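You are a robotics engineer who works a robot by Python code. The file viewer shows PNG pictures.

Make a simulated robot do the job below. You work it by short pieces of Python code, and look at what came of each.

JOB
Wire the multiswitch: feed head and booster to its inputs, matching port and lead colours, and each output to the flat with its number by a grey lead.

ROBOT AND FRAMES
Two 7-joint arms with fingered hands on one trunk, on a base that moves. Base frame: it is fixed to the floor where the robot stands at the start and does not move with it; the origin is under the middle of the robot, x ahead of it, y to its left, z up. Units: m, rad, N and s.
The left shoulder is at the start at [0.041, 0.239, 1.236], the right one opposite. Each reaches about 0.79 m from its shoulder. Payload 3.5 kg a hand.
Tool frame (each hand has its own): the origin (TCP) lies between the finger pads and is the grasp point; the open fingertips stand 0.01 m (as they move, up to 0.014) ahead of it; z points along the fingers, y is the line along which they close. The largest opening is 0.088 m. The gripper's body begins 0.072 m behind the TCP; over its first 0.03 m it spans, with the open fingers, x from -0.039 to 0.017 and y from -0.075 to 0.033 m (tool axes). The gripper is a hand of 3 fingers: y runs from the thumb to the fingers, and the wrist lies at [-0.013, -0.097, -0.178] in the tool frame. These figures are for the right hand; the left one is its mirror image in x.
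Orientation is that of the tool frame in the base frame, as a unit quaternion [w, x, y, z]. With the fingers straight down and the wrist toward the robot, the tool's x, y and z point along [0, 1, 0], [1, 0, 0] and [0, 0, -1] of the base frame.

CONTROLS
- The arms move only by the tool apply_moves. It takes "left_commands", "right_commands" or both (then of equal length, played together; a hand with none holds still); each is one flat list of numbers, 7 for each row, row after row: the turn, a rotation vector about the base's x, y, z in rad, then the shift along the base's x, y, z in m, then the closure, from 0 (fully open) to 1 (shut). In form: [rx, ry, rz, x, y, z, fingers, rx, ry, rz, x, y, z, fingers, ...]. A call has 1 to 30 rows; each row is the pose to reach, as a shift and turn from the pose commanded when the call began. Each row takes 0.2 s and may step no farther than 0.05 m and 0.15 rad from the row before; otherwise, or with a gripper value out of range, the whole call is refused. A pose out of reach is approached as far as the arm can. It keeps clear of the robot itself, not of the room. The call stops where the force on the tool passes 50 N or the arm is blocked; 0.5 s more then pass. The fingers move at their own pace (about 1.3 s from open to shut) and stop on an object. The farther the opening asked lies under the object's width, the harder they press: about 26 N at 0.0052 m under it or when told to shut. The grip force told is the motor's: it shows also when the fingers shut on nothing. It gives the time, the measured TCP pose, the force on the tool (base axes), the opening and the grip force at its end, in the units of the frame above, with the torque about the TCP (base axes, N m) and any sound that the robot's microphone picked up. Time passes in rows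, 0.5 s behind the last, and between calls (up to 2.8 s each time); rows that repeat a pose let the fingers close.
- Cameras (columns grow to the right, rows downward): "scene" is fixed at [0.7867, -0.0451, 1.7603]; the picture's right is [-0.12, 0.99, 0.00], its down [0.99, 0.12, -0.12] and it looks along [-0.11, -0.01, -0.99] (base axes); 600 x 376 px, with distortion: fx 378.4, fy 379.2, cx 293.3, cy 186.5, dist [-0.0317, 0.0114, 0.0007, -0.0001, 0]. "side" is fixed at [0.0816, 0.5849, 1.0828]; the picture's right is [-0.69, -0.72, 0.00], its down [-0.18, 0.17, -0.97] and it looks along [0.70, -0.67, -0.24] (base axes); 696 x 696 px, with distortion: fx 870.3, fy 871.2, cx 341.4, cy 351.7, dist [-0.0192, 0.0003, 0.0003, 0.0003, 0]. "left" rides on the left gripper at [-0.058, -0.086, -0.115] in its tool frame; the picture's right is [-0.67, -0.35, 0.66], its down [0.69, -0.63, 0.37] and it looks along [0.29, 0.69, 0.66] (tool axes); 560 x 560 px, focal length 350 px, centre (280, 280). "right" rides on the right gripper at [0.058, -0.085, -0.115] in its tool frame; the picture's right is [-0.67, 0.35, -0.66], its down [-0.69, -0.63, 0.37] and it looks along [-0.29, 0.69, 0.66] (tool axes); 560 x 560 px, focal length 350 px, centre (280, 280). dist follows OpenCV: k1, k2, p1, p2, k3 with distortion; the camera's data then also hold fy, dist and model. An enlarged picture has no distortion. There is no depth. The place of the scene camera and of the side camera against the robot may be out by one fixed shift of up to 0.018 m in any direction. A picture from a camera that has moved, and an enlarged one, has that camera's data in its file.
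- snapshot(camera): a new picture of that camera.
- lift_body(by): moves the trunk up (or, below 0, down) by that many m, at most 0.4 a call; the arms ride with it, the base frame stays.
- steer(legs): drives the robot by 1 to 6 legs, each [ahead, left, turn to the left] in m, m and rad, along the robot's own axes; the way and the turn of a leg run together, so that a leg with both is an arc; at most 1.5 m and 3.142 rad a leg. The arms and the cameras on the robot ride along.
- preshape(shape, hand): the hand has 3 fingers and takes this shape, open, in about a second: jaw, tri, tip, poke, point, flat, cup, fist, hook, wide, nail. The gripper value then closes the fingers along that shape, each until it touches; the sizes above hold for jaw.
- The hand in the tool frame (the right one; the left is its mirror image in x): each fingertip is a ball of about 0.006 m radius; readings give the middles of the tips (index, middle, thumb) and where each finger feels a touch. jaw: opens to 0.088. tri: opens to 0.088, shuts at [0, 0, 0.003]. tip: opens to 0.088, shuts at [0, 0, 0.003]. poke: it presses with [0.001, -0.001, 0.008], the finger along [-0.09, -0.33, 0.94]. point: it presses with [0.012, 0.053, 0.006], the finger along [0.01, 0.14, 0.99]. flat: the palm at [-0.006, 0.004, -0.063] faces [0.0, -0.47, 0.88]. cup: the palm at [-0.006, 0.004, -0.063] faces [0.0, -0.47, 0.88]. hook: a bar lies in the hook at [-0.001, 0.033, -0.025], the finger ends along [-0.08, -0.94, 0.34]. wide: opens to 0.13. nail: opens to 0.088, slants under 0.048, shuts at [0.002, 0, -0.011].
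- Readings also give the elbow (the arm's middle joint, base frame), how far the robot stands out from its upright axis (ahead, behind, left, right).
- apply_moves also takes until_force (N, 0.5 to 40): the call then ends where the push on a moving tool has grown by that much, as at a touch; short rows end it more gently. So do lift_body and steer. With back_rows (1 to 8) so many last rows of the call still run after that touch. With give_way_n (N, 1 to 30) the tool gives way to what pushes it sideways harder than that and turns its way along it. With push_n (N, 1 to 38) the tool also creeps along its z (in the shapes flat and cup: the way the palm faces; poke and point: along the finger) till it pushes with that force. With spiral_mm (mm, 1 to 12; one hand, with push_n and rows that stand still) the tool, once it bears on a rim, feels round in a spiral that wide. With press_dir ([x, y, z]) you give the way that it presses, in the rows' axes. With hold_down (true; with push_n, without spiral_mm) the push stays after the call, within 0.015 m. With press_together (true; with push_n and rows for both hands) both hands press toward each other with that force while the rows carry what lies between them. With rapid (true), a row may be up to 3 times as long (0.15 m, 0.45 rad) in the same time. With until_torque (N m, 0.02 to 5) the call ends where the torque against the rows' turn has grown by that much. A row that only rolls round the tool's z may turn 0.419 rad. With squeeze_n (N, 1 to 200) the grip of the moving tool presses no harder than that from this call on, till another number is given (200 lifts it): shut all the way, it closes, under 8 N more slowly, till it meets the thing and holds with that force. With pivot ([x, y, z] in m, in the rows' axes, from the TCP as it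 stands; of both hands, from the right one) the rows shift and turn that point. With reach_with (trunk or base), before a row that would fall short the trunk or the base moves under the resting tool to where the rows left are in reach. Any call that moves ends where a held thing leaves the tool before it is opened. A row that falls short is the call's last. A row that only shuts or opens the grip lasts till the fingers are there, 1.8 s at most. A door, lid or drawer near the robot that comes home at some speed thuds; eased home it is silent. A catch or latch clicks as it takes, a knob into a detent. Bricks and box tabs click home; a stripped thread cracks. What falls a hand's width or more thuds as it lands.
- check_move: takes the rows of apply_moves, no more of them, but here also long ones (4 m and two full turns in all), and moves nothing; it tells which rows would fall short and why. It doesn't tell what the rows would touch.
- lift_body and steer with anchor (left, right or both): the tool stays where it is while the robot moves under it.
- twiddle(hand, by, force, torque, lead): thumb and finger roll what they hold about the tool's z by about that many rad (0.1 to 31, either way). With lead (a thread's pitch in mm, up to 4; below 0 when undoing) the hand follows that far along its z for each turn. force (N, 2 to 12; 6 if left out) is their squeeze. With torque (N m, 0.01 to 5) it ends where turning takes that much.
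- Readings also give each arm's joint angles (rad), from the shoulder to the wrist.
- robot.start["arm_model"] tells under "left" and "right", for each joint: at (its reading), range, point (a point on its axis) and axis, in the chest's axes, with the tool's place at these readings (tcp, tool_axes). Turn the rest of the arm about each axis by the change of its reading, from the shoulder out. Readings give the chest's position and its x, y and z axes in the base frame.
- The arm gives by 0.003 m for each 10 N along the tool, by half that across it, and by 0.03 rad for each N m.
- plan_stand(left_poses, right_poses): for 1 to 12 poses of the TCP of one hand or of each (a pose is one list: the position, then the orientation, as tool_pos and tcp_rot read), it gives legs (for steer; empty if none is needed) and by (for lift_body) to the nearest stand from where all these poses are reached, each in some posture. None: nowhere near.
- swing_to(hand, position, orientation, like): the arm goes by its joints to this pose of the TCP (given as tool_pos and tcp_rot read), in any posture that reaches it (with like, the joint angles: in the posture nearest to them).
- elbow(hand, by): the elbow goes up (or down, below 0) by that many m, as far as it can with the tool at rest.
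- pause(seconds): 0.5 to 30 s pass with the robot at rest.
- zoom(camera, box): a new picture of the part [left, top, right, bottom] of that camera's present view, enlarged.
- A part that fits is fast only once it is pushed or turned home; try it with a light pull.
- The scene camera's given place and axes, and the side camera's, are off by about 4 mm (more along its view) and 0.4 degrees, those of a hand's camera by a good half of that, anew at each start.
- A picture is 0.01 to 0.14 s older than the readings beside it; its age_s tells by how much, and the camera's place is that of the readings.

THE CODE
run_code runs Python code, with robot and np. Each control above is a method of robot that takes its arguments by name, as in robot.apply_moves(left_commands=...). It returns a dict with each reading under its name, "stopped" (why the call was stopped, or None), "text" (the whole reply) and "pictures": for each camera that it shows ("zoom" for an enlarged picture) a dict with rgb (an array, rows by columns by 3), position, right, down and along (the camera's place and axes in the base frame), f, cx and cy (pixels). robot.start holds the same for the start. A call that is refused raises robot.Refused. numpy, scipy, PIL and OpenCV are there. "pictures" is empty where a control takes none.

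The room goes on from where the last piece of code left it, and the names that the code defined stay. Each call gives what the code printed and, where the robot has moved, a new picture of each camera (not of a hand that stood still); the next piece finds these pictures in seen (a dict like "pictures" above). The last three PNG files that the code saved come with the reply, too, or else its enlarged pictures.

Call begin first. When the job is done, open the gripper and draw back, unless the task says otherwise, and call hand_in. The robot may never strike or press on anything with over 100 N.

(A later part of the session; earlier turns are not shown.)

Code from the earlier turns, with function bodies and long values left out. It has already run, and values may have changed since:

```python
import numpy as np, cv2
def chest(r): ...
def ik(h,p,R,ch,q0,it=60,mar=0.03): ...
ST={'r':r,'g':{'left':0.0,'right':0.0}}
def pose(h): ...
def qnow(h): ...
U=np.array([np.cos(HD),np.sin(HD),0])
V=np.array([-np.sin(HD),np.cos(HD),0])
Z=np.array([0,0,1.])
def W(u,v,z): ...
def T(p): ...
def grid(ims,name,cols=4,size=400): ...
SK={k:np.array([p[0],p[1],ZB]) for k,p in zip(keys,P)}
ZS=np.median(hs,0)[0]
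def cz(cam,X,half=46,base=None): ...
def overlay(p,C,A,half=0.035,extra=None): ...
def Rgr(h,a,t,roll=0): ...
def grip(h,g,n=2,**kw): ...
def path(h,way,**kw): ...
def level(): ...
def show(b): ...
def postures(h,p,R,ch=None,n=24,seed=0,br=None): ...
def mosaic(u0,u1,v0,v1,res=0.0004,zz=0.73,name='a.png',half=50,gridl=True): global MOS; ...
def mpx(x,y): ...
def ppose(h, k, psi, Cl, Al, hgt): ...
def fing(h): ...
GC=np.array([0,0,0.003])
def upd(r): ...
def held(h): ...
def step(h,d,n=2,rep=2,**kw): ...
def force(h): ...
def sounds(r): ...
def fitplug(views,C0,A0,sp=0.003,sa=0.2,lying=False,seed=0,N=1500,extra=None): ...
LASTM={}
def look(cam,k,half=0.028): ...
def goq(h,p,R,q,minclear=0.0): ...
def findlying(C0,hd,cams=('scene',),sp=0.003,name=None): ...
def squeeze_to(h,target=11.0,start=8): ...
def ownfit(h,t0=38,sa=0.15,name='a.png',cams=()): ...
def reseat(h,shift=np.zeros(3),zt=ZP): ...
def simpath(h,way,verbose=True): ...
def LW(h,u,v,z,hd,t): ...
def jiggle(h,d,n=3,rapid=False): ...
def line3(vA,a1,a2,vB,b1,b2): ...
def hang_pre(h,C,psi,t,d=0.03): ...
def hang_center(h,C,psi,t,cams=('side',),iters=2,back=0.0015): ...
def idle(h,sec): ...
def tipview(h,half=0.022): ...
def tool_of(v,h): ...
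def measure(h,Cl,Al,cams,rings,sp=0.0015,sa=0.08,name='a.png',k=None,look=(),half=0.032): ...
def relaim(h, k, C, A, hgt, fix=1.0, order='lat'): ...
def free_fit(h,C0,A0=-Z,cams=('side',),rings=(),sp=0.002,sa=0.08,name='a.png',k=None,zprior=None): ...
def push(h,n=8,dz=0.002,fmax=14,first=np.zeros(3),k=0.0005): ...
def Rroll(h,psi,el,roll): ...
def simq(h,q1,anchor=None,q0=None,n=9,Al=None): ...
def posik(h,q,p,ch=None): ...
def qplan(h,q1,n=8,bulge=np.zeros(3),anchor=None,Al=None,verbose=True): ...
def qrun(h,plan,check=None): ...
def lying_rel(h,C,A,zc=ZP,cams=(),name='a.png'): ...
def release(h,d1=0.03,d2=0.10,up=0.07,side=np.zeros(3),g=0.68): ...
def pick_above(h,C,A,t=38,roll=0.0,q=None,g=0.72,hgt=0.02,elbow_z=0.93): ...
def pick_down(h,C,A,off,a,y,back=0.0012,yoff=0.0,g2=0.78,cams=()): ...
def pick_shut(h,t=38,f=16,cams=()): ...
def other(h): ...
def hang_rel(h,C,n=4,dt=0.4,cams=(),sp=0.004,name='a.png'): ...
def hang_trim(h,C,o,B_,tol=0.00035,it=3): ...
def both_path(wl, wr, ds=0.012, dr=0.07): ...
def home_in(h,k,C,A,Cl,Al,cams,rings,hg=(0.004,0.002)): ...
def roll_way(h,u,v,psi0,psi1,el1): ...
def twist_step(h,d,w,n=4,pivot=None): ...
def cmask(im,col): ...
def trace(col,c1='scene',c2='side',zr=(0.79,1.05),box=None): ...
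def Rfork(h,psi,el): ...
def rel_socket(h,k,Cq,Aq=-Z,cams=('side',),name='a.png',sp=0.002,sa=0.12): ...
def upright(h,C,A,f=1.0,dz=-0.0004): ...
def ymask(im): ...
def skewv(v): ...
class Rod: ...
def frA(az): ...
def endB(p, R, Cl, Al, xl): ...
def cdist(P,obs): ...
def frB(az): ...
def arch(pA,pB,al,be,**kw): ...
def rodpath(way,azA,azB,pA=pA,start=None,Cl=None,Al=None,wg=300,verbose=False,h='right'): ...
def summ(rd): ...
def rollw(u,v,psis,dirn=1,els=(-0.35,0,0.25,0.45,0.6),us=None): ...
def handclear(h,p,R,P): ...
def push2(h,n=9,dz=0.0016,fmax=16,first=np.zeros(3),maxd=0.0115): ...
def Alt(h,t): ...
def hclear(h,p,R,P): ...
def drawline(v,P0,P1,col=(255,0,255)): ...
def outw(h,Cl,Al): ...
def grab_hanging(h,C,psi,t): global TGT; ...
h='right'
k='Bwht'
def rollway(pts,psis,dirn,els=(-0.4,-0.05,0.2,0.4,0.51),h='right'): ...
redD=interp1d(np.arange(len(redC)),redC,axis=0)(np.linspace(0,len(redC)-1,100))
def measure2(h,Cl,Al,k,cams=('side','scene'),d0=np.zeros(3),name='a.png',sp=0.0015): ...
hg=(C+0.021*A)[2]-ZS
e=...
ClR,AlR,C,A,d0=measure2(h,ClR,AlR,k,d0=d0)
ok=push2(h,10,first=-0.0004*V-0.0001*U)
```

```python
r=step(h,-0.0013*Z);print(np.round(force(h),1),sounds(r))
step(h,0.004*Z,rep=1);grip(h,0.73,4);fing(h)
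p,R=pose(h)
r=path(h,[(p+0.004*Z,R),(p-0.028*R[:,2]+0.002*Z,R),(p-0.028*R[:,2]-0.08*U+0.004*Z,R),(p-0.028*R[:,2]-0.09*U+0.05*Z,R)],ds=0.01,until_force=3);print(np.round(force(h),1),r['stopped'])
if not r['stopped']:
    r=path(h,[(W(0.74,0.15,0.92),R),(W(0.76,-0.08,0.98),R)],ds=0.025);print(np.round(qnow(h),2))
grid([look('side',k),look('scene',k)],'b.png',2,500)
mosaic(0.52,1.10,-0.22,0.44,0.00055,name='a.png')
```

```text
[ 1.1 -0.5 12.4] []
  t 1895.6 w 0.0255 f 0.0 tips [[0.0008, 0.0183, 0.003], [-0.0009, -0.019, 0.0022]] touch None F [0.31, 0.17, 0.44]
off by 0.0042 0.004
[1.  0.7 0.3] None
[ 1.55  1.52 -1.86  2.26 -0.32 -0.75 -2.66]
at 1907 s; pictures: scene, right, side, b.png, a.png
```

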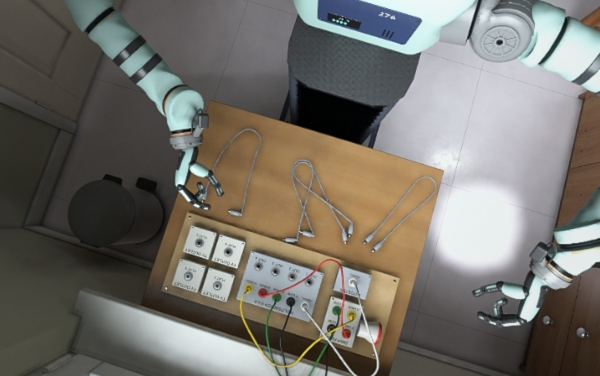

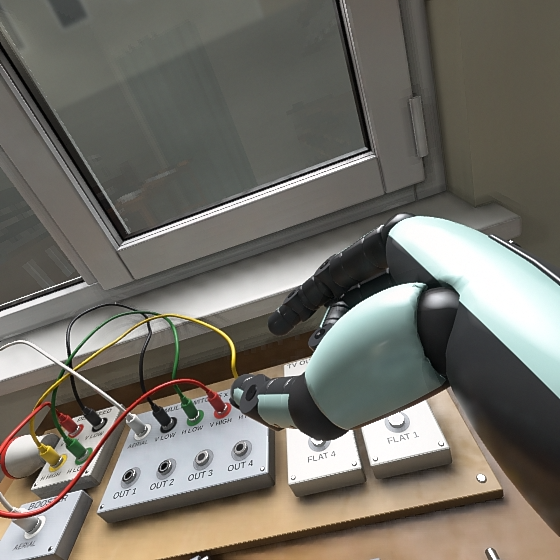

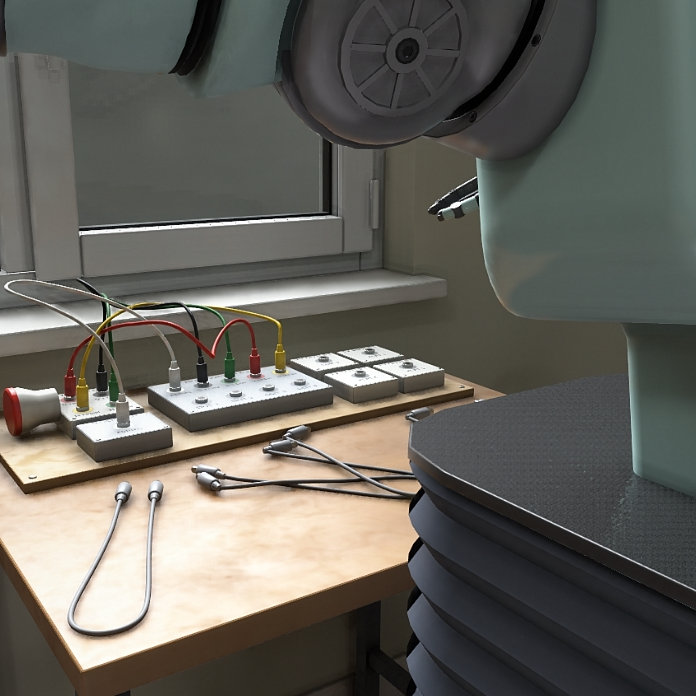

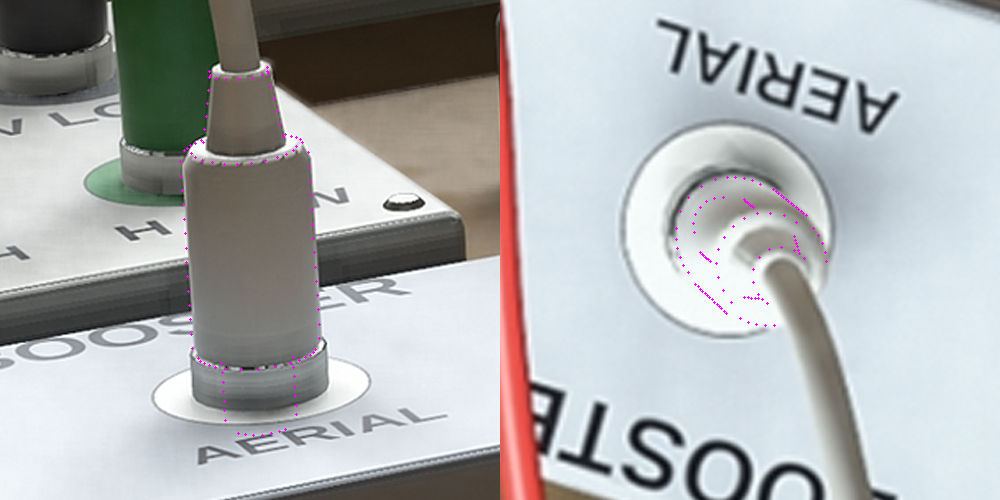

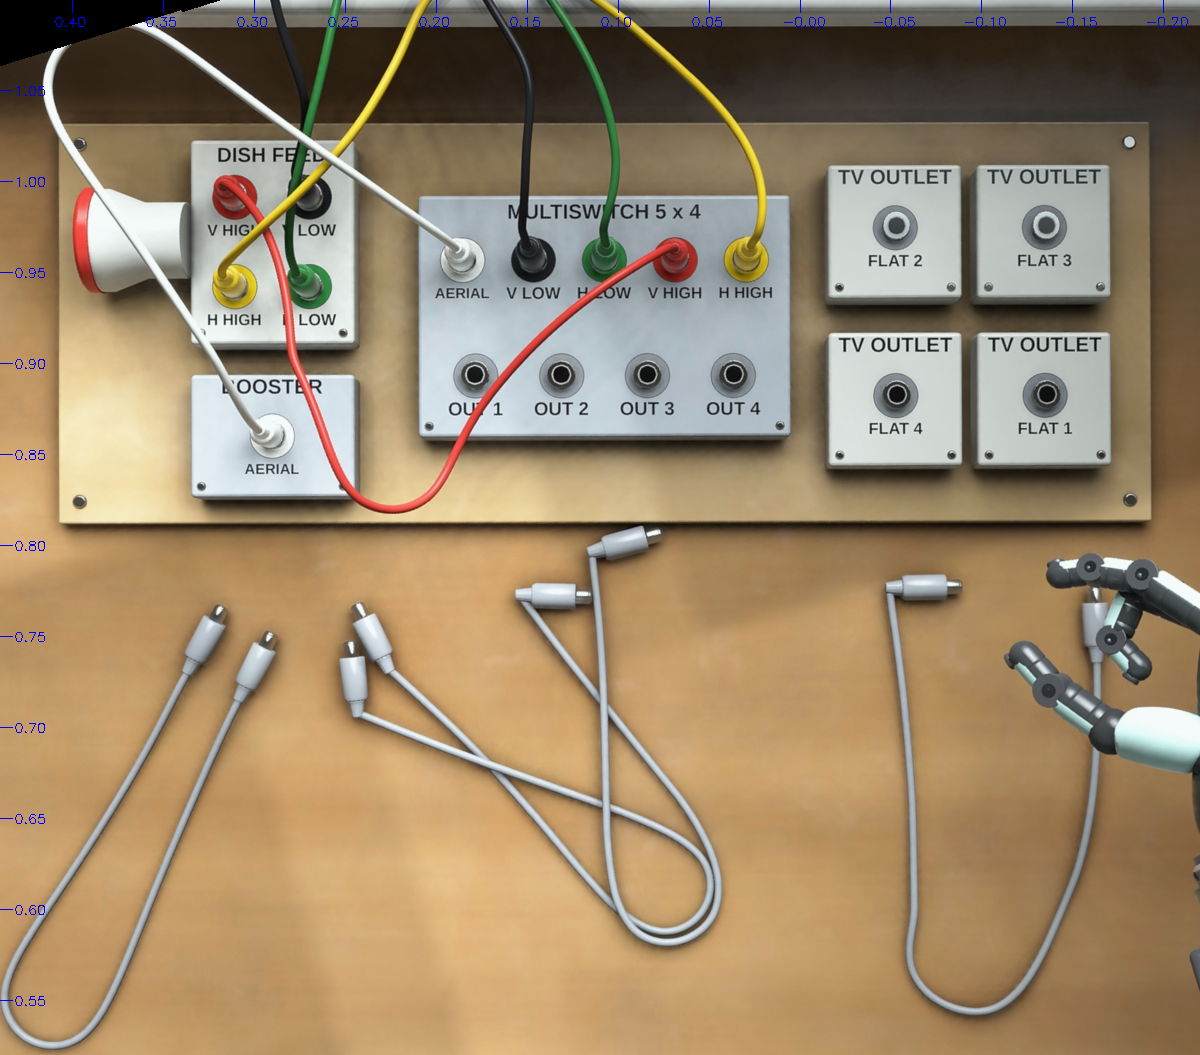

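```python
h='right';print('level',level())
for k in('F2','F3','O2','O3','O4','F4','F1','O1'):
    for psi in(0.4,0.7,1.0,1.3):
        p,R=ppose(h,k,psi,GC,Alt(h,38),-0.009);ps=postures(h,p,R,n=8,br=-1)
        print(k,psi,'red %.3f'%hclear(h,p,R,redD).min(),show(ps[0]) if ps else None)
```

```text
level -0.0999000000000001
F2 0.4 red 0.089 0.52 q=[ 0.85 -0.12  0.21  0.91 -0.69 -0.8   2.22] elbow=[ 0.51 -0.06  0.91]
F2 0.7 red 0.098 0.01 q=[ 0.88  0.38 -0.64  1.    0.05 -0.76  2.38] elbow=[ 0.54 -0.19  0.93]
F2 1.0 red 0.100 0.01 q=[ 0.91  0.46 -0.64  0.91  0.52 -0.42  1.68] elbow=[ 0.54 -0.21  0.95]
F2 1.3 red 0.104 0.02 q=[ 1.03  0.44 -0.63  0.58  1.88 -0.46  0.21] elbow=[ 0.57 -0.19  0.97]
F3 0.4 red 0.150 0.32 q=[ 0.8  -0.04  0.31  1.   -0.5  -0.72  1.94] elbow=[ 0.51 -0.1   0.9 ]
F3 0.7 red 0.177 0.00 q=[ 0.81  0.5  -0.54  1.02  0.17 -0.64  2.17] elbow=[ 0.52 -0.23  0.93]
F3 1.0 red 0.179 0.07 q=[ 0.91  0.62 -0.72  0.86  0.95 -0.3   1.32] elbow=[ 0.54 -0.25  0.96]
F3 1.3 red 0.183 0.50 q=[ 1.09  0.46 -0.44  0.28  2.17 -0.7  -0.16] elbow=[ 0.58 -0.2   0.99]
O2 0.4 red 0.014 1.02 q=[ 1.21  0.07 -1.34  0.9   0.47 -1.58 -2.87] elbow=[ 0.57 -0.07  0.98]
O2 0.7 red 0.029 0.70 q=[ 0.91  0.13 -0.89  1.12 -0.02 -1.22  2.8 ] elbow=[ 0.53 -0.11  0.92]
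O2 1.0 red 0.020 0.03 q=[ 0.82  0.19 -0.73  1.19  0.03 -0.84  2.28] elbow=[ 0.52 -0.14  0.9 ]
O2 1.3 red 0.002 0.02 q=[ 0.86  0.28 -0.72  1.12  0.47 -0.54  1.65] elbow=[ 0.53 -0.16  0.92]
O3 0.4 red 0.048 0.87 q=[ 1.17  0.24 -1.35  1.1   0.49 -1.62 -2.85] elbow=[ 0.58 -0.12  0.98]
O3 0.7 red 0.045 0.45 q=[ 0.83  0.24 -0.83  1.25 -0.   -1.2   2.73] elbow=[ 0.52 -0.15  0.91]
O3 1.0 red 0.044 0.02 q=[ 0.76  0.29 -0.69  1.28  0.1  -0.82  2.19] elbow=[ 0.51 -0.17  0.9 ]
O3 1.3 red 0.032 0.01 q=[ 0.82  0.39 -0.71  1.19  0.59 -0.52  1.55] elbow=[ 0.52 -0.19  0.92]
O4 0.4 red 0.061 0.81 q=[ 1.15  0.38 -1.37  1.24  0.49 -1.61 -2.84] elbow=[ 0.58 -0.16  0.98]
O4 0.7 red 0.059 0.25 q=[ 0.76  0.33 -0.77  1.35  0.01 -1.15  2.65] elbow=[ 0.51 -0.18  0.9 ]
O4 1.0 red 0.054 0.01 q=[ 0.79  0.48 -0.83  1.35  0.16 -0.78  2.33] elbow=[ 0.51 -0.22  0.92]
O4 1.3 red 0.050 0.00 q=[ 0.79  0.5  -0.71  1.23  0.73 -0.48  1.45] elbow=[ 0.51 -0.23  0.92]
F4 0.4 red 0.119 0.72 q=[ 1.1   0.65 -1.41  1.46  0.47 -1.55 -2.81] elbow=[ 0.57 -0.24  1.  ]
F4 0.7 red 0.124 0.05 q=[ 0.62  0.5  -0.65  1.5   0.07 -1.04  2.5 ] elbow=[ 0.47 -0.24  0.9 ]
F4 1.0 red 0.128 0.00 q=[ 0.59  0.56 -0.55  1.45  0.34 -0.68  1.92] elbow=[ 0.47 -0.26  0.9 ]
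F4 1.3 red 0.125 0.02 q=[ 0.73  0.71 -0.73  1.3   1.05 -0.39  1.19] elbow=[ 0.49 -0.29  0.94]
F1 0.4 red 0.189 0.69 q=[ 0.62  0.58 -0.66  1.51  0.08 -1.29  2.82] elbow=[ 0.47 -0.26  0.91]
F1 0.7 red 0.192 0.00 q=[ 0.53  0.62 -0.52  1.51  0.14 -0.87  2.33] elbow=[ 0.45 -0.28  0.9 ]
F1 1.0 red 0.197 0.00 q=[ 0.55  0.71 -0.51  1.42  0.56 -0.53  1.7 ] elbow=[ 0.45 -0.3   0.92]
F1 1.3 red 0.200 0.04 q=[ 0.7   0.83 -0.7   1.22  1.67 -0.37  0.6 ] elbow=[ 0.48 -0.32  0.96]
O1 0.4 red -0.011 1.64 q=[ 1.28 -0.14 -1.35  0.58  0.45 -1.46 -2.91] elbow=[ 0.55 -0.    0.99]
O1 0.7 red -0.004 0.93 q=[ 0.81 -0.25 -0.35  0.92 -0.55 -0.99  2.46] elbow=[ 0.49 -0.02  0.91]
O1 1.0 red -0.001 0.09 q=[ 0.9   0.09 -0.78  1.05 -0.04 -0.85  2.37] elbow=[ 0.53 -0.1   0.92]
O1 1.3 red -0.013 0.03 q=[ 1.03  0.26 -1.01  1.01  0.3  -0.5   2.09] elbow=[ 0.56 -0.14  0.95]
at 1907 s; pictures: none, as the robot has not moved
```

```python
h='right'
C,A,vw=findlying(mpx(925,587),-90)
Rg=Rgr(h,A,np.radians(38));pg=C-Rg@GC
ps=postures(h,pg+0.04*Z,Rg,br=-1);b_=min(ps,key=lambda x:x[0]+3*max(0,0.94-x[2][2]));print(show(b_))
pm=W(0.76,-0.12,0.95);qm,e=ik(h,pm,Rg,chest(ST['r']),b_[1]);simq(h,qm)
```

```text
lying [ 0.777  -0.0685  0.7275] -88.7 [0.64]
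0.02 q=[ 0.91  0.51 -1.05  1.61  0.77 -2.15  1.57] elbow=[ 0.54 -0.22  0.94]
  0.00 [ 0.76 -0.08  0.98] fingers [ 0.4   0.83 -0.39] tail [-0.19 -0.26  0.95] dist 0.000 clear 0.23
  0.12 [ 0.8  -0.09  1.02] fingers [0.63 0.78 0.02] tail [-0.22 -0.69  0.69] dist 0.000 clear 0.21
  0.25 [ 0.83 -0.11  1.04] fingers [0.83 0.46 0.33] tail [-0.41 -0.88  0.25] dist 0.000 clear 0.23
  0.38 [ 0.84 -0.13  1.04] fingers [ 0.9  -0.01  0.43] tail [-0.64 -0.74 -0.22] dist 0.000 clear 0.23
  0.50 [ 0.83 -0.15  1.02] fingers [ 0.82 -0.47  0.31] tail [-0.79 -0.32 -0.52] dist 0.000 clear 0.22
  0.62 [ 0.81 -0.16  1.  ] fingers [ 0.62 -0.78  0.04] tail [-0.78  0.2  -0.6 ] dist 0.000 clear 0.19
  0.75 [ 0.79 -0.15  0.98] fingers [ 0.37 -0.89 -0.27] tail [-0.6   0.64 -0.48] dist 0.000 clear 0.22
  0.88 [ 0.77 -0.14  0.96] fingers [ 0.15 -0.81 -0.56] tail [-0.32  0.92 -0.24] dist 0.000 clear 0.20
  1.00 [ 0.76 -0.12  0.95] fingers [ 0.01 -0.62 -0.79] tail [-0.02  1.    0.06] dist 0.000 clear 0.19
at 1907 s; pictures: 2964_zoom.png
```

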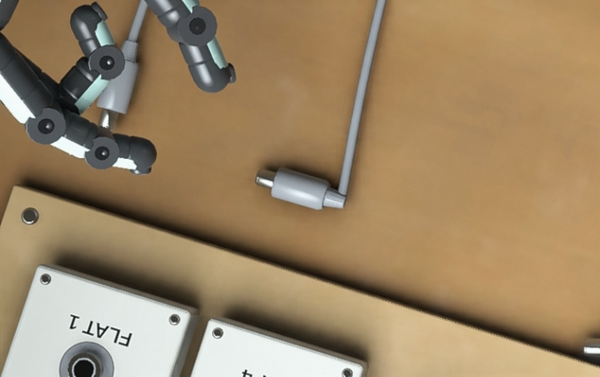

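```python
goq(h,pm,Rg,qm)
C2,A2,off,a,y=pick_above(h,C,A,t=38,q=b_[1],g=0.72)
C3,A3,off,a,y=pick_down(h,C2,A2,off,a,y,back=0.002)
if abs(off@a-0.002)<0.002 and abs(off@y)<0.003 and abs(off[2])<0.002:
    ClR,AlR,C,A=pick_shut(h,38,f=15)
```

```text
q [ 0.89  0.5  -1.07  1.57  0.7  -2.08  1.55] elbow [ 0.5336 -0.2161  0.9413] F [ 0.2  0.2 -0.1]
  plug [ 0.777  -0.0661  0.7263] head -88.0 [0.61] | along -0.6, toward index 1.1, below 20.9 yaw err 0.6
  down: stopped in row 9 (right hand): [[0.0027, 0.0198, 0.0099], None, [0.0015, -0.0225, 0.0093]] [-0.1  0.1  2.7]
  plug [ 0.778  -0.0677  0.7263] head -88.4 [0.43] | along 4.3, toward index 0.1, below -0.6 yaw err 0.2
at 1919 s; pictures: scene, right, side, a.png, b.png
```

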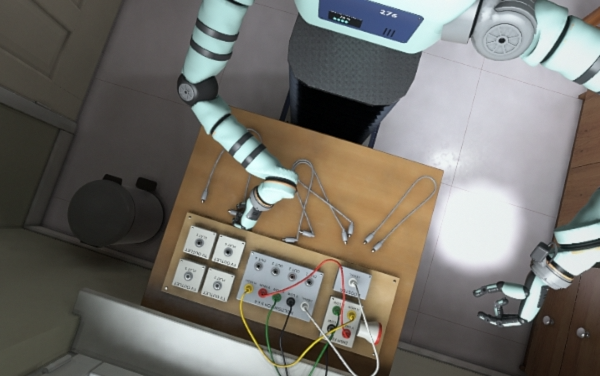

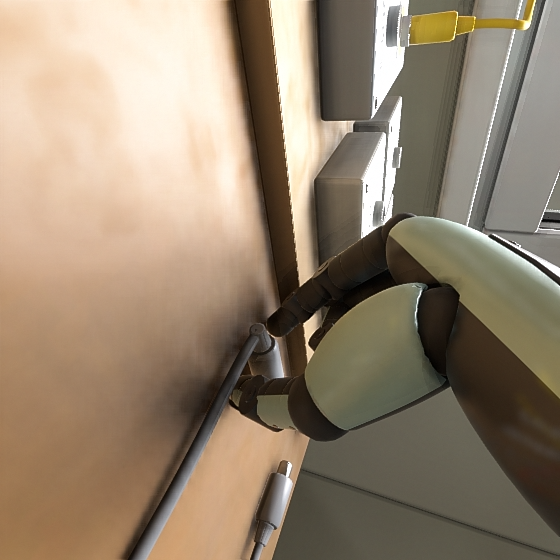

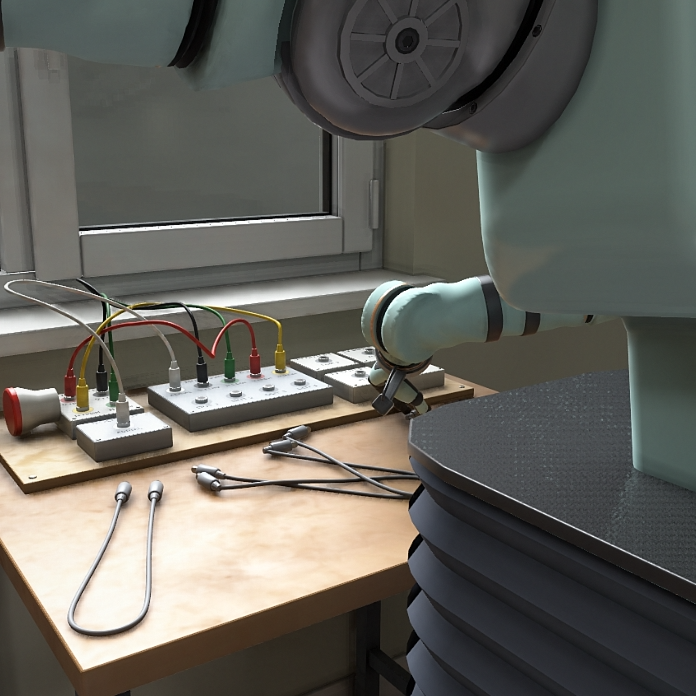

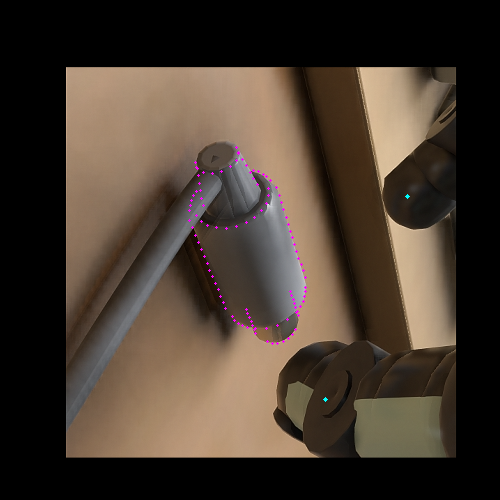

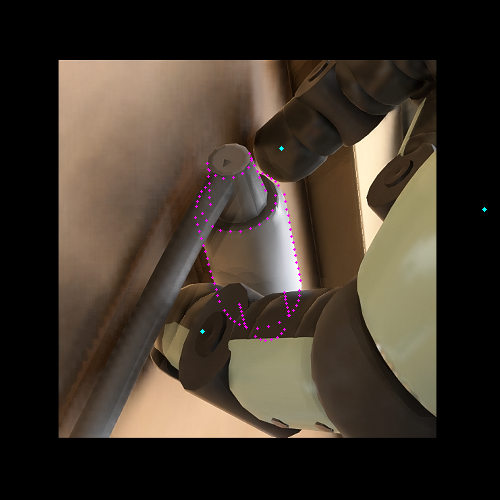

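```python
step(h,0.001*a+0.0005*Z,n=1)
ClR,AlR,C,A=pick_shut(h,38,f=15)
```

```text
t 1922.7 w 0.0108 f 7.5 tips [[0.0, 0.0126, 0.0031], [-0.001, -0.0097, 0.0018]] touch [[0.0011, 0.0091, 0.0039], None, [0.0, -0.0054, 0.0033]] F [-0.34, -0.3, 2.63]
  t 1924.7 w 0.0099 f 15.4 tips [[0.0084, 0.0101, 0.003], [-0.0004, -0.0084, 0.0023]] touch [[0.0073, 0.0074, 0.0029], None, [0.0004, -0.0051, 0.0018]] F [-0.12, -0.25, 0.01]
  Cl [-0.0019  0.0005  0.0026] Al [-0.8416  0.0532  0.5374] tilt 32.6 axis [ 0.0766 -0.9924  0.0961] [0.44]
  rel. to GC: outward -1.4 mm, toward pin 1.4 mm
at 1925 s; pictures: scene, right, side, a.png
```

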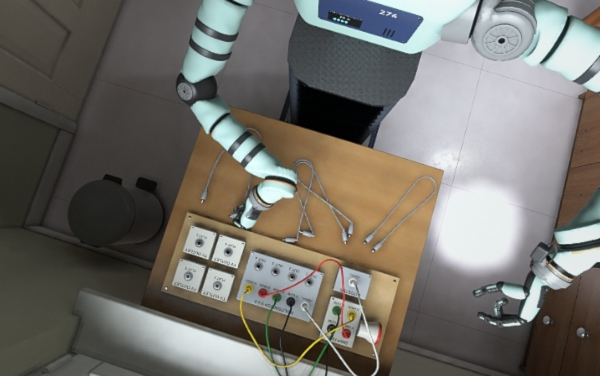

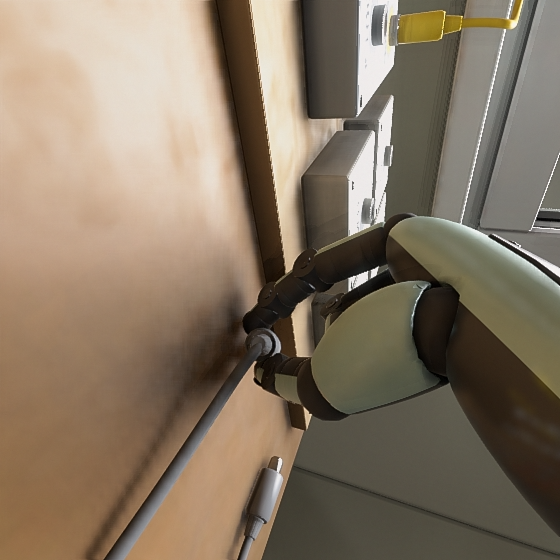

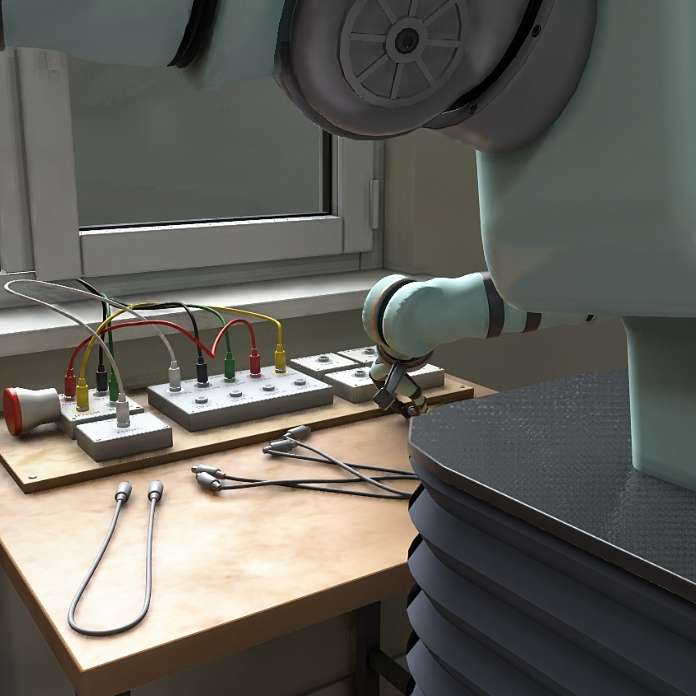

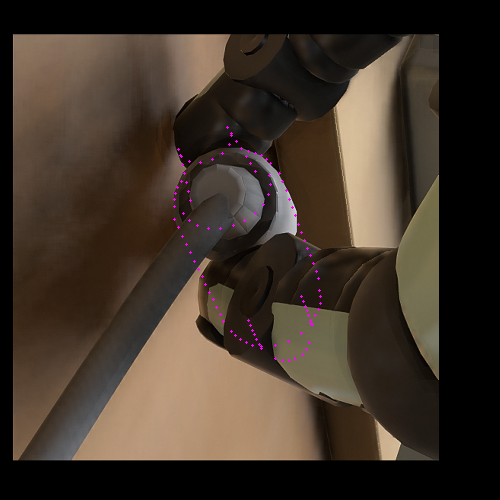

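```python
grip(h,1.0,2,squeeze_n=6);fing(h)
r=step(h,-0.008*Z,n=5,rep=1,until_force=1.5);print(r['stopped'])
grip(h,0.72,4);step(h,0.02*Z,n=3);upd(robot.pause(seconds=0.5))
C,A,vw=findlying(C,-85,cams=('right',),sp=0.004)
C2,A2,off,a,y=lying_rel(h,C,A)
```

```text
t 1926.6 w 0.0105 f 6.8 tips [[0.0005, 0.0119, 0.0031], [0.0043, -0.0088, 0.0016]] touch [[0.0015, 0.0089, 0.0034], None, [0.0035, -0.0049, 0.0023]] F [0.02, -0.27, -0.06]
stopped in row 6 (right hand): the force on the tool changed by as much as was asked; the commanded pose now lies on the row's line, as far along as the tool got
  lying [ 0.7794 -0.0669  0.7272] -91.5 [0.62]
  plug [ 0.7794 -0.0671  0.7272] head -90.9 [0.62] | along 1.7, toward index 2.9, below 21.5 yaw err -2.2
at 1932 s; pictures: scene, right, side, a.png
```

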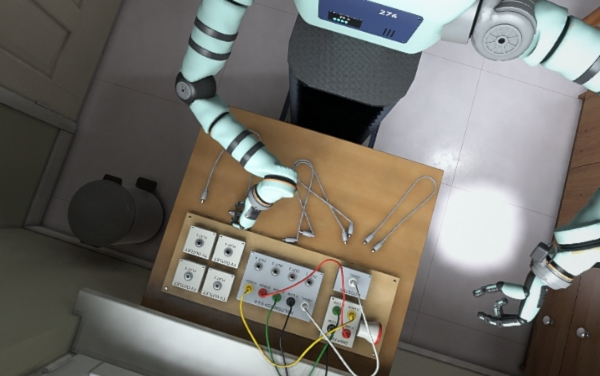

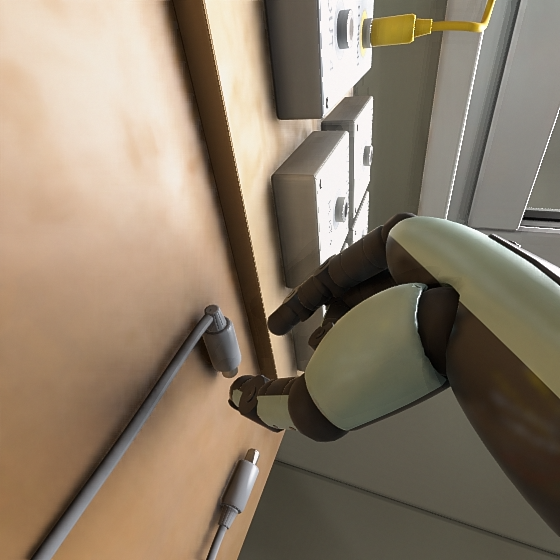

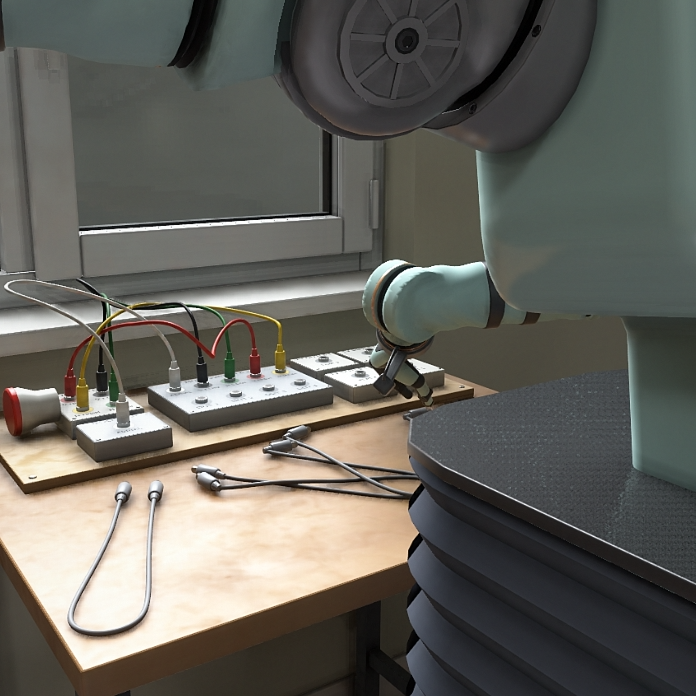

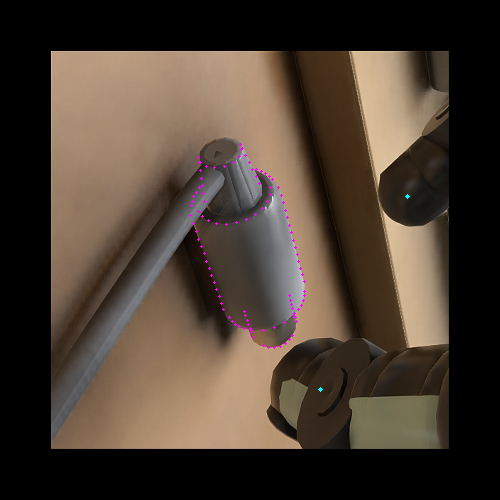

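```python
def pick_shut2(h,C,A,off,a,y,t=38,back=0.002,f=13,below=0.0003):
    for i in range(2):
        e=(off@a-back)*a+(off@y)*y+(off[2]+below)*Z
        if abs(e@a)<0.0015 and abs(e@y)<0.0012 and abs(e[2])<0.0004: break
        step(h,e,n=2);upd(robot.pause(seconds=0.5));C,A,off,a,y=lying_rel(h,C,A,name='b.png')
    r=grip(h,1.0,7,squeeze_n=6);fing(h);held(h)
    step(h,0.006*Z,n=3);held(h)
    Cl,Al,C,A=ownfit(h,t,name=None) if False else ownfit(h,t)
    o=outw(h,Cl,Al)[0]
    if abs(o+0.2)>1.3: print('off-centre, squeeze not raised');return Cl,Al,C,A
    r=grip(h,1.0,4,squeeze_n=f);fing(h);held(h)
    return measure(h,Cl,Al,[h],[],sp=0.001,sa=0.1)
C3,A3,off,a,y=pick_down(h,C2,A2,off,a,y,back=0.001)
ClR,AlR,C,A=pick_shut2(h,C3,A3,off,a,y)
```

```text
down: stopped in row 9 (right hand): None [-0.3 -0.1  0.5]
  plug [ 0.777  -0.0649  0.727 ] head -91.3 [0.46] | along 0.3, toward index -1.8, below -0.9 yaw err -2.8
  plug [ 0.7785 -0.065   0.7272] head -92.1 [0.47] | along 1.4, toward index -0.5, below -0.1 yaw err -3.5
  plug [ 0.7785 -0.065   0.7273] head -92.1 [0.46] | along 1.9, toward index -0.5, below 0.4 yaw err -3.5
  t 1941.0 w 0.0067 f 6.0 tips [[0.0011, 0.0095, 0.0038], [0.0007, -0.0122, 0.0032]] touch [[0.0007, 0.005, 0.0043], None, [0.0012, -0.0082, 0.0041]] F [0.03, -0.1, 0.84]
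  Cl [-0.0023 -0.0013  0.0061] Al [-0.8194 -0.0375  0.572 ] tilt 34.9 axis [-0.0134 -0.9982  0.0577] [0.62]
  rel. to GC: outward 1.2 mm, toward pin 3.7 mm
off-centre, squeeze not raised
at 1942 s; pictures: scene, right, side, b.png, a.png
```

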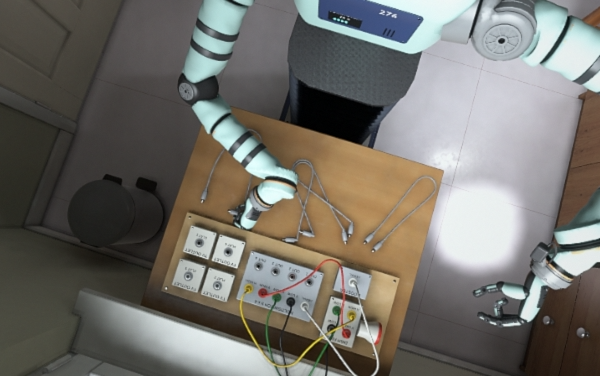

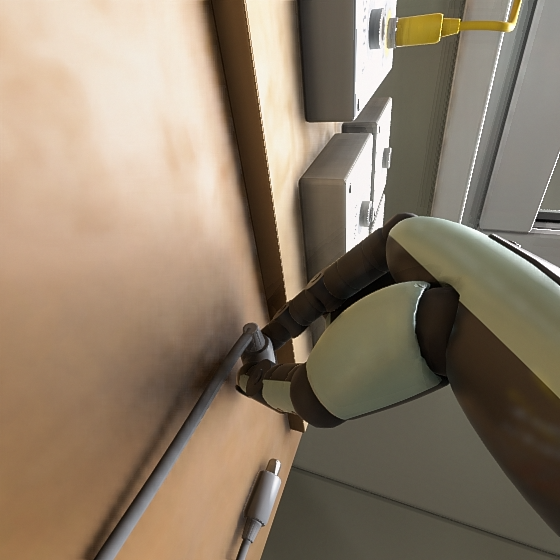

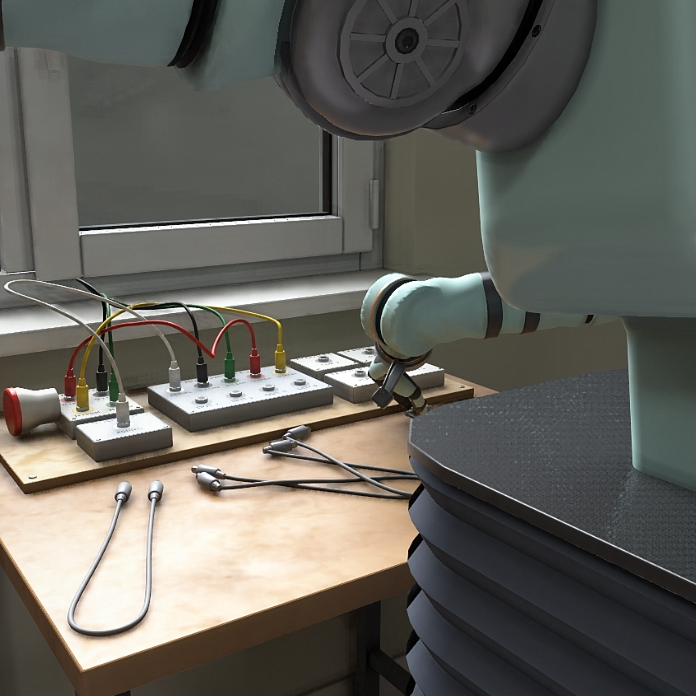

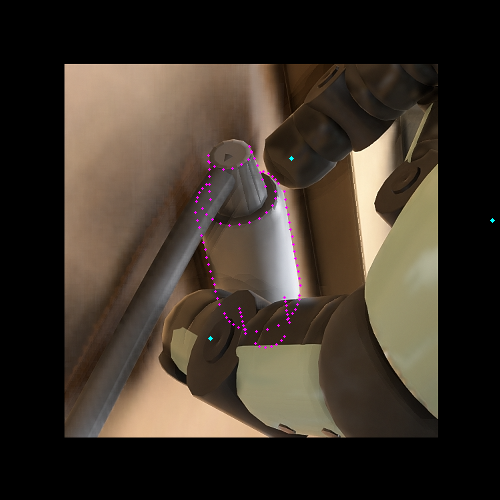

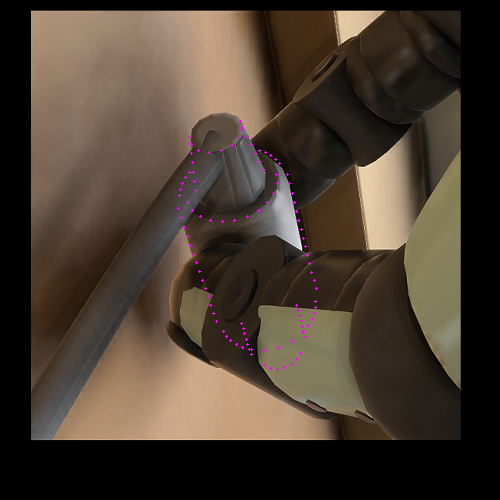

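```python
step(h,-0.0055*Z,n=3);grip(h,0.78,4);upd(robot.pause(seconds=0.5))
C3,A3,off,a,y=lying_rel(h,C3,A3,name='b.png')
ClR,AlR,C,A=pick_shut2(h,C3,A3,off,a,y,below=-0.0005)
```

```text
plug [ 0.7767 -0.0647  0.7272] head -86.0 [0.43] | along 2.5, toward index -1.0, below 1.0 yaw err 2.6
  plug [ 0.7745 -0.0637  0.727 ] head -90.7 [0.41] | along -1.0, toward index -2.5, below -2.1 yaw err -2.1
  plug [ 0.7749 -0.0646  0.727 ] head -90.5 [0.44] | along 4.4, toward index 0.2, below 0.3 yaw err -1.8
  t 1951.0 w 0.0105 f 5.6 tips [[-0.0002, 0.0097, 0.0027], [0.0002, -0.0112, 0.0027]] touch [[0.0012, 0.0054, 0.0036], None, [0.0015, -0.0074, 0.0033]] F [-0.03, -0.07, 0.45]
  Cl [-0.0037 -0.0004  0.0062] Al [-0.8169 -0.0475  0.5748] tilt 35.1 axis [-0.0237 -0.9983  0.053 ] [0.6]
  rel. to GC: outward 0.5 mm, toward pin 4.9 mm
  t 1953.0 w 0.0097 f 12.4 tips [[0.0009, 0.0094, 0.0028], [-0.0004, -0.0108, 0.0019]] touch [[0.0011, 0.0059, 0.0042], None, [0.0011, -0.0072, 0.0031]] F [-0.09, -0.12, -0.02]
  Cl [-0.0037 -0.0004  0.0069] Al [-0.811  -0.0616  0.5818] tilt 35.7 axis [-0.0377 -0.9983  0.0439] [0.61]
  rel. to GC: outward 1.0 mm, toward pin 5.3 mm
at 1953 s; pictures: scene, right, side, b.png, a.png
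```

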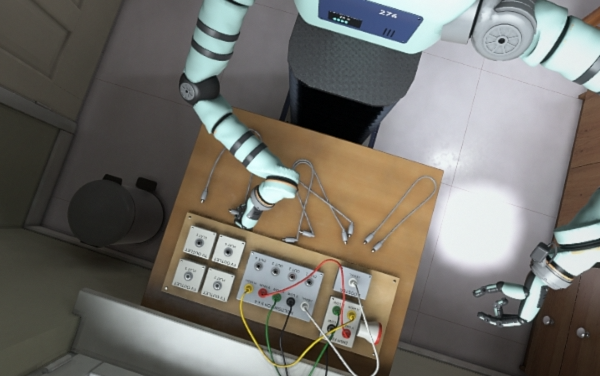

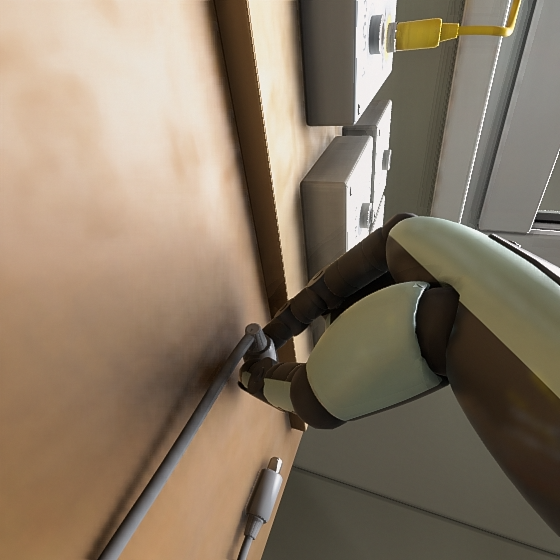

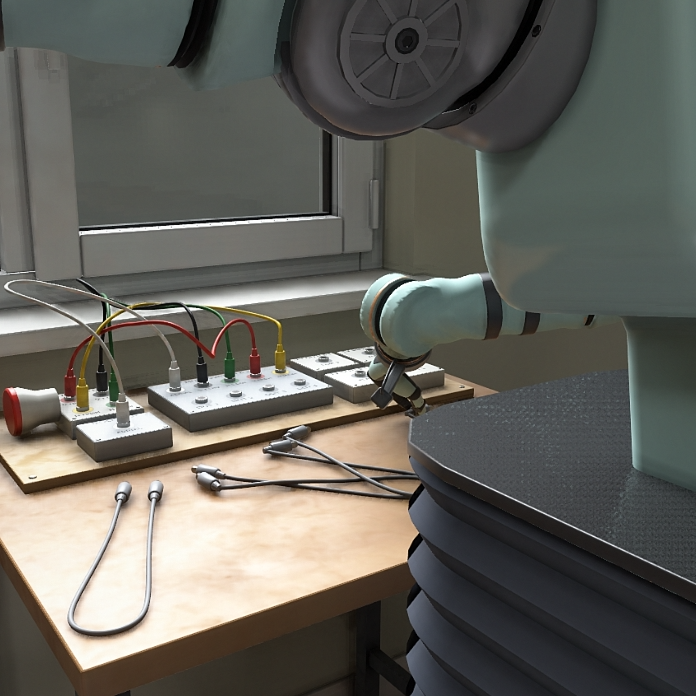

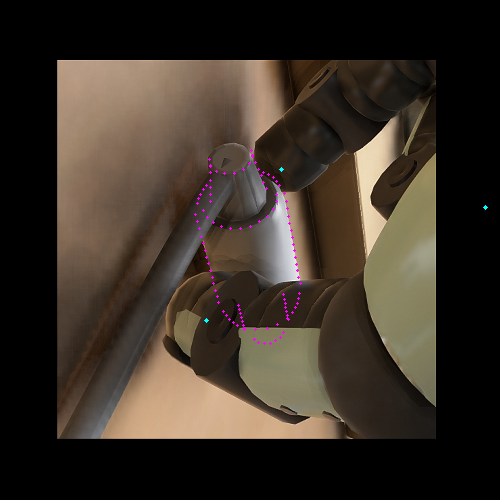

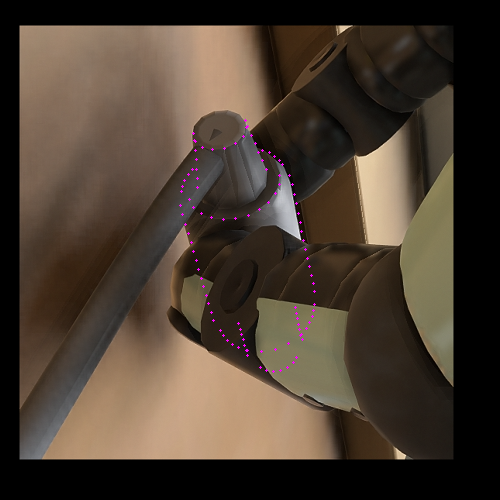

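```python
way=[LW(h,0.775,-0.06,0.745,-60,36),LW(h,0.782,-0.052,0.745,-25,36),LW(h,0.785,-0.047,0.745,3,36)]
simpath(h,way)
r=path(h,way,ds=0.01,dr=0.09);held(h);upd(robot.pause(seconds=1.0));fing(h)
ClR,AlR,C,A=measure(h,ClR,AlR,[h],[],sp=0.001,sa=0.1)
```

```text
[ 0.77 -0.06  0.74] [ 0.93  0.75 -1.27  1.76  0.51 -1.5   1.18] err 0.0 clear -0.012 elbow [ 0.53 -0.28  0.98]
   [ 0.78 -0.05  0.74] [ 1.07  0.96 -1.49  1.77  0.29 -0.71  0.71] err 0.0 clear -0.012 elbow [ 0.53 -0.32  1.04]
   [ 0.78 -0.05  0.74] [ 1.28  0.99 -1.76  1.61  0.16 -0.02  0.35] err 0.0 clear -0.012 elbow [ 0.55 -0.31  1.08]
Traceback (most recent call last):
  File "code289", line 4, in <module>
    r=path(h,way,ds=0.01,dr=0.09);held(h);upd(robot.pause(seconds=1.0));fing(h)
  File "code22", line 18, in path
    return _path(h,way,**kw)
  File "code8", line 30, in path
    r=upd(robot.apply_moves(**{h+'_commands':cmd},**kw))
  File "code53", line 5, in upd
    if r.get('stopped') and 'left the tool' in r['stopped']: raise Lost(r['stopped'])
                                                             ^^^^^^^^^^^^^^^^^^^^^^^^
Lost: stopped in row 19 (right hand): the held thing left the tool; the commanded pose is now the measured one
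at 1958 s; pictures: scene, right, side
```

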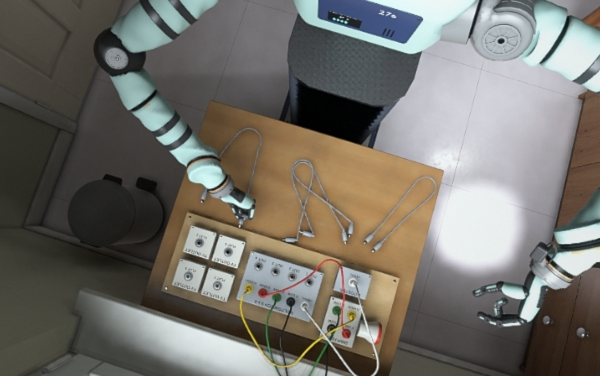

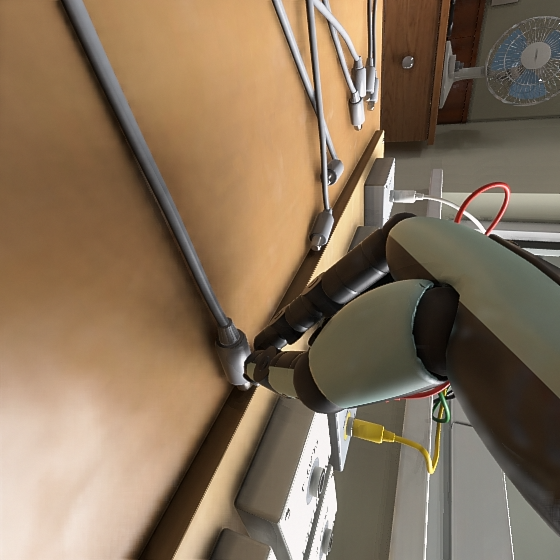

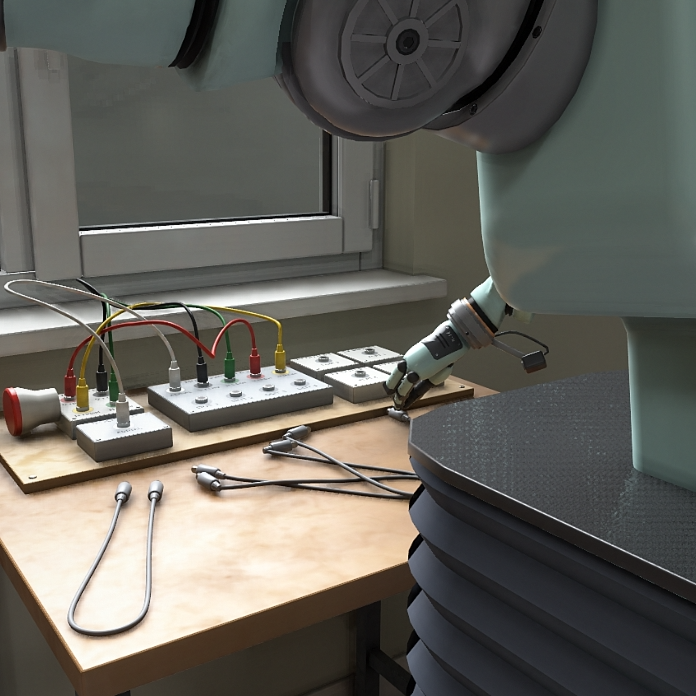

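```python
grip(h,0.72,4);step(h,0.008*Z-0.003*U,n=2);upd(robot.pause(seconds=0.5))
print(T(pose(h)[0]),np.round(qnow(h),2))
C,A,vw=findlying(W(0.79,-0.045,0),0,cams=('right','scene'),sp=0.005)
C2,A2,off,a,y=lying_rel(h,C,A)
```

```text
[ 0.7803 -0.0454  0.7522] [ 1.29  1.02 -1.76  1.67  0.2  -0.06  0.34]
  lying [ 0.7904 -0.0446  0.7265] 1.2 [0.61, 0.6]
  plug [ 0.7891 -0.0451  0.727 ] head 1.2 [0.68] | along 6.2, toward index -0.1, below 21.1 yaw err -1.5
at 1961 s; pictures: scene, right, side, a.png
```

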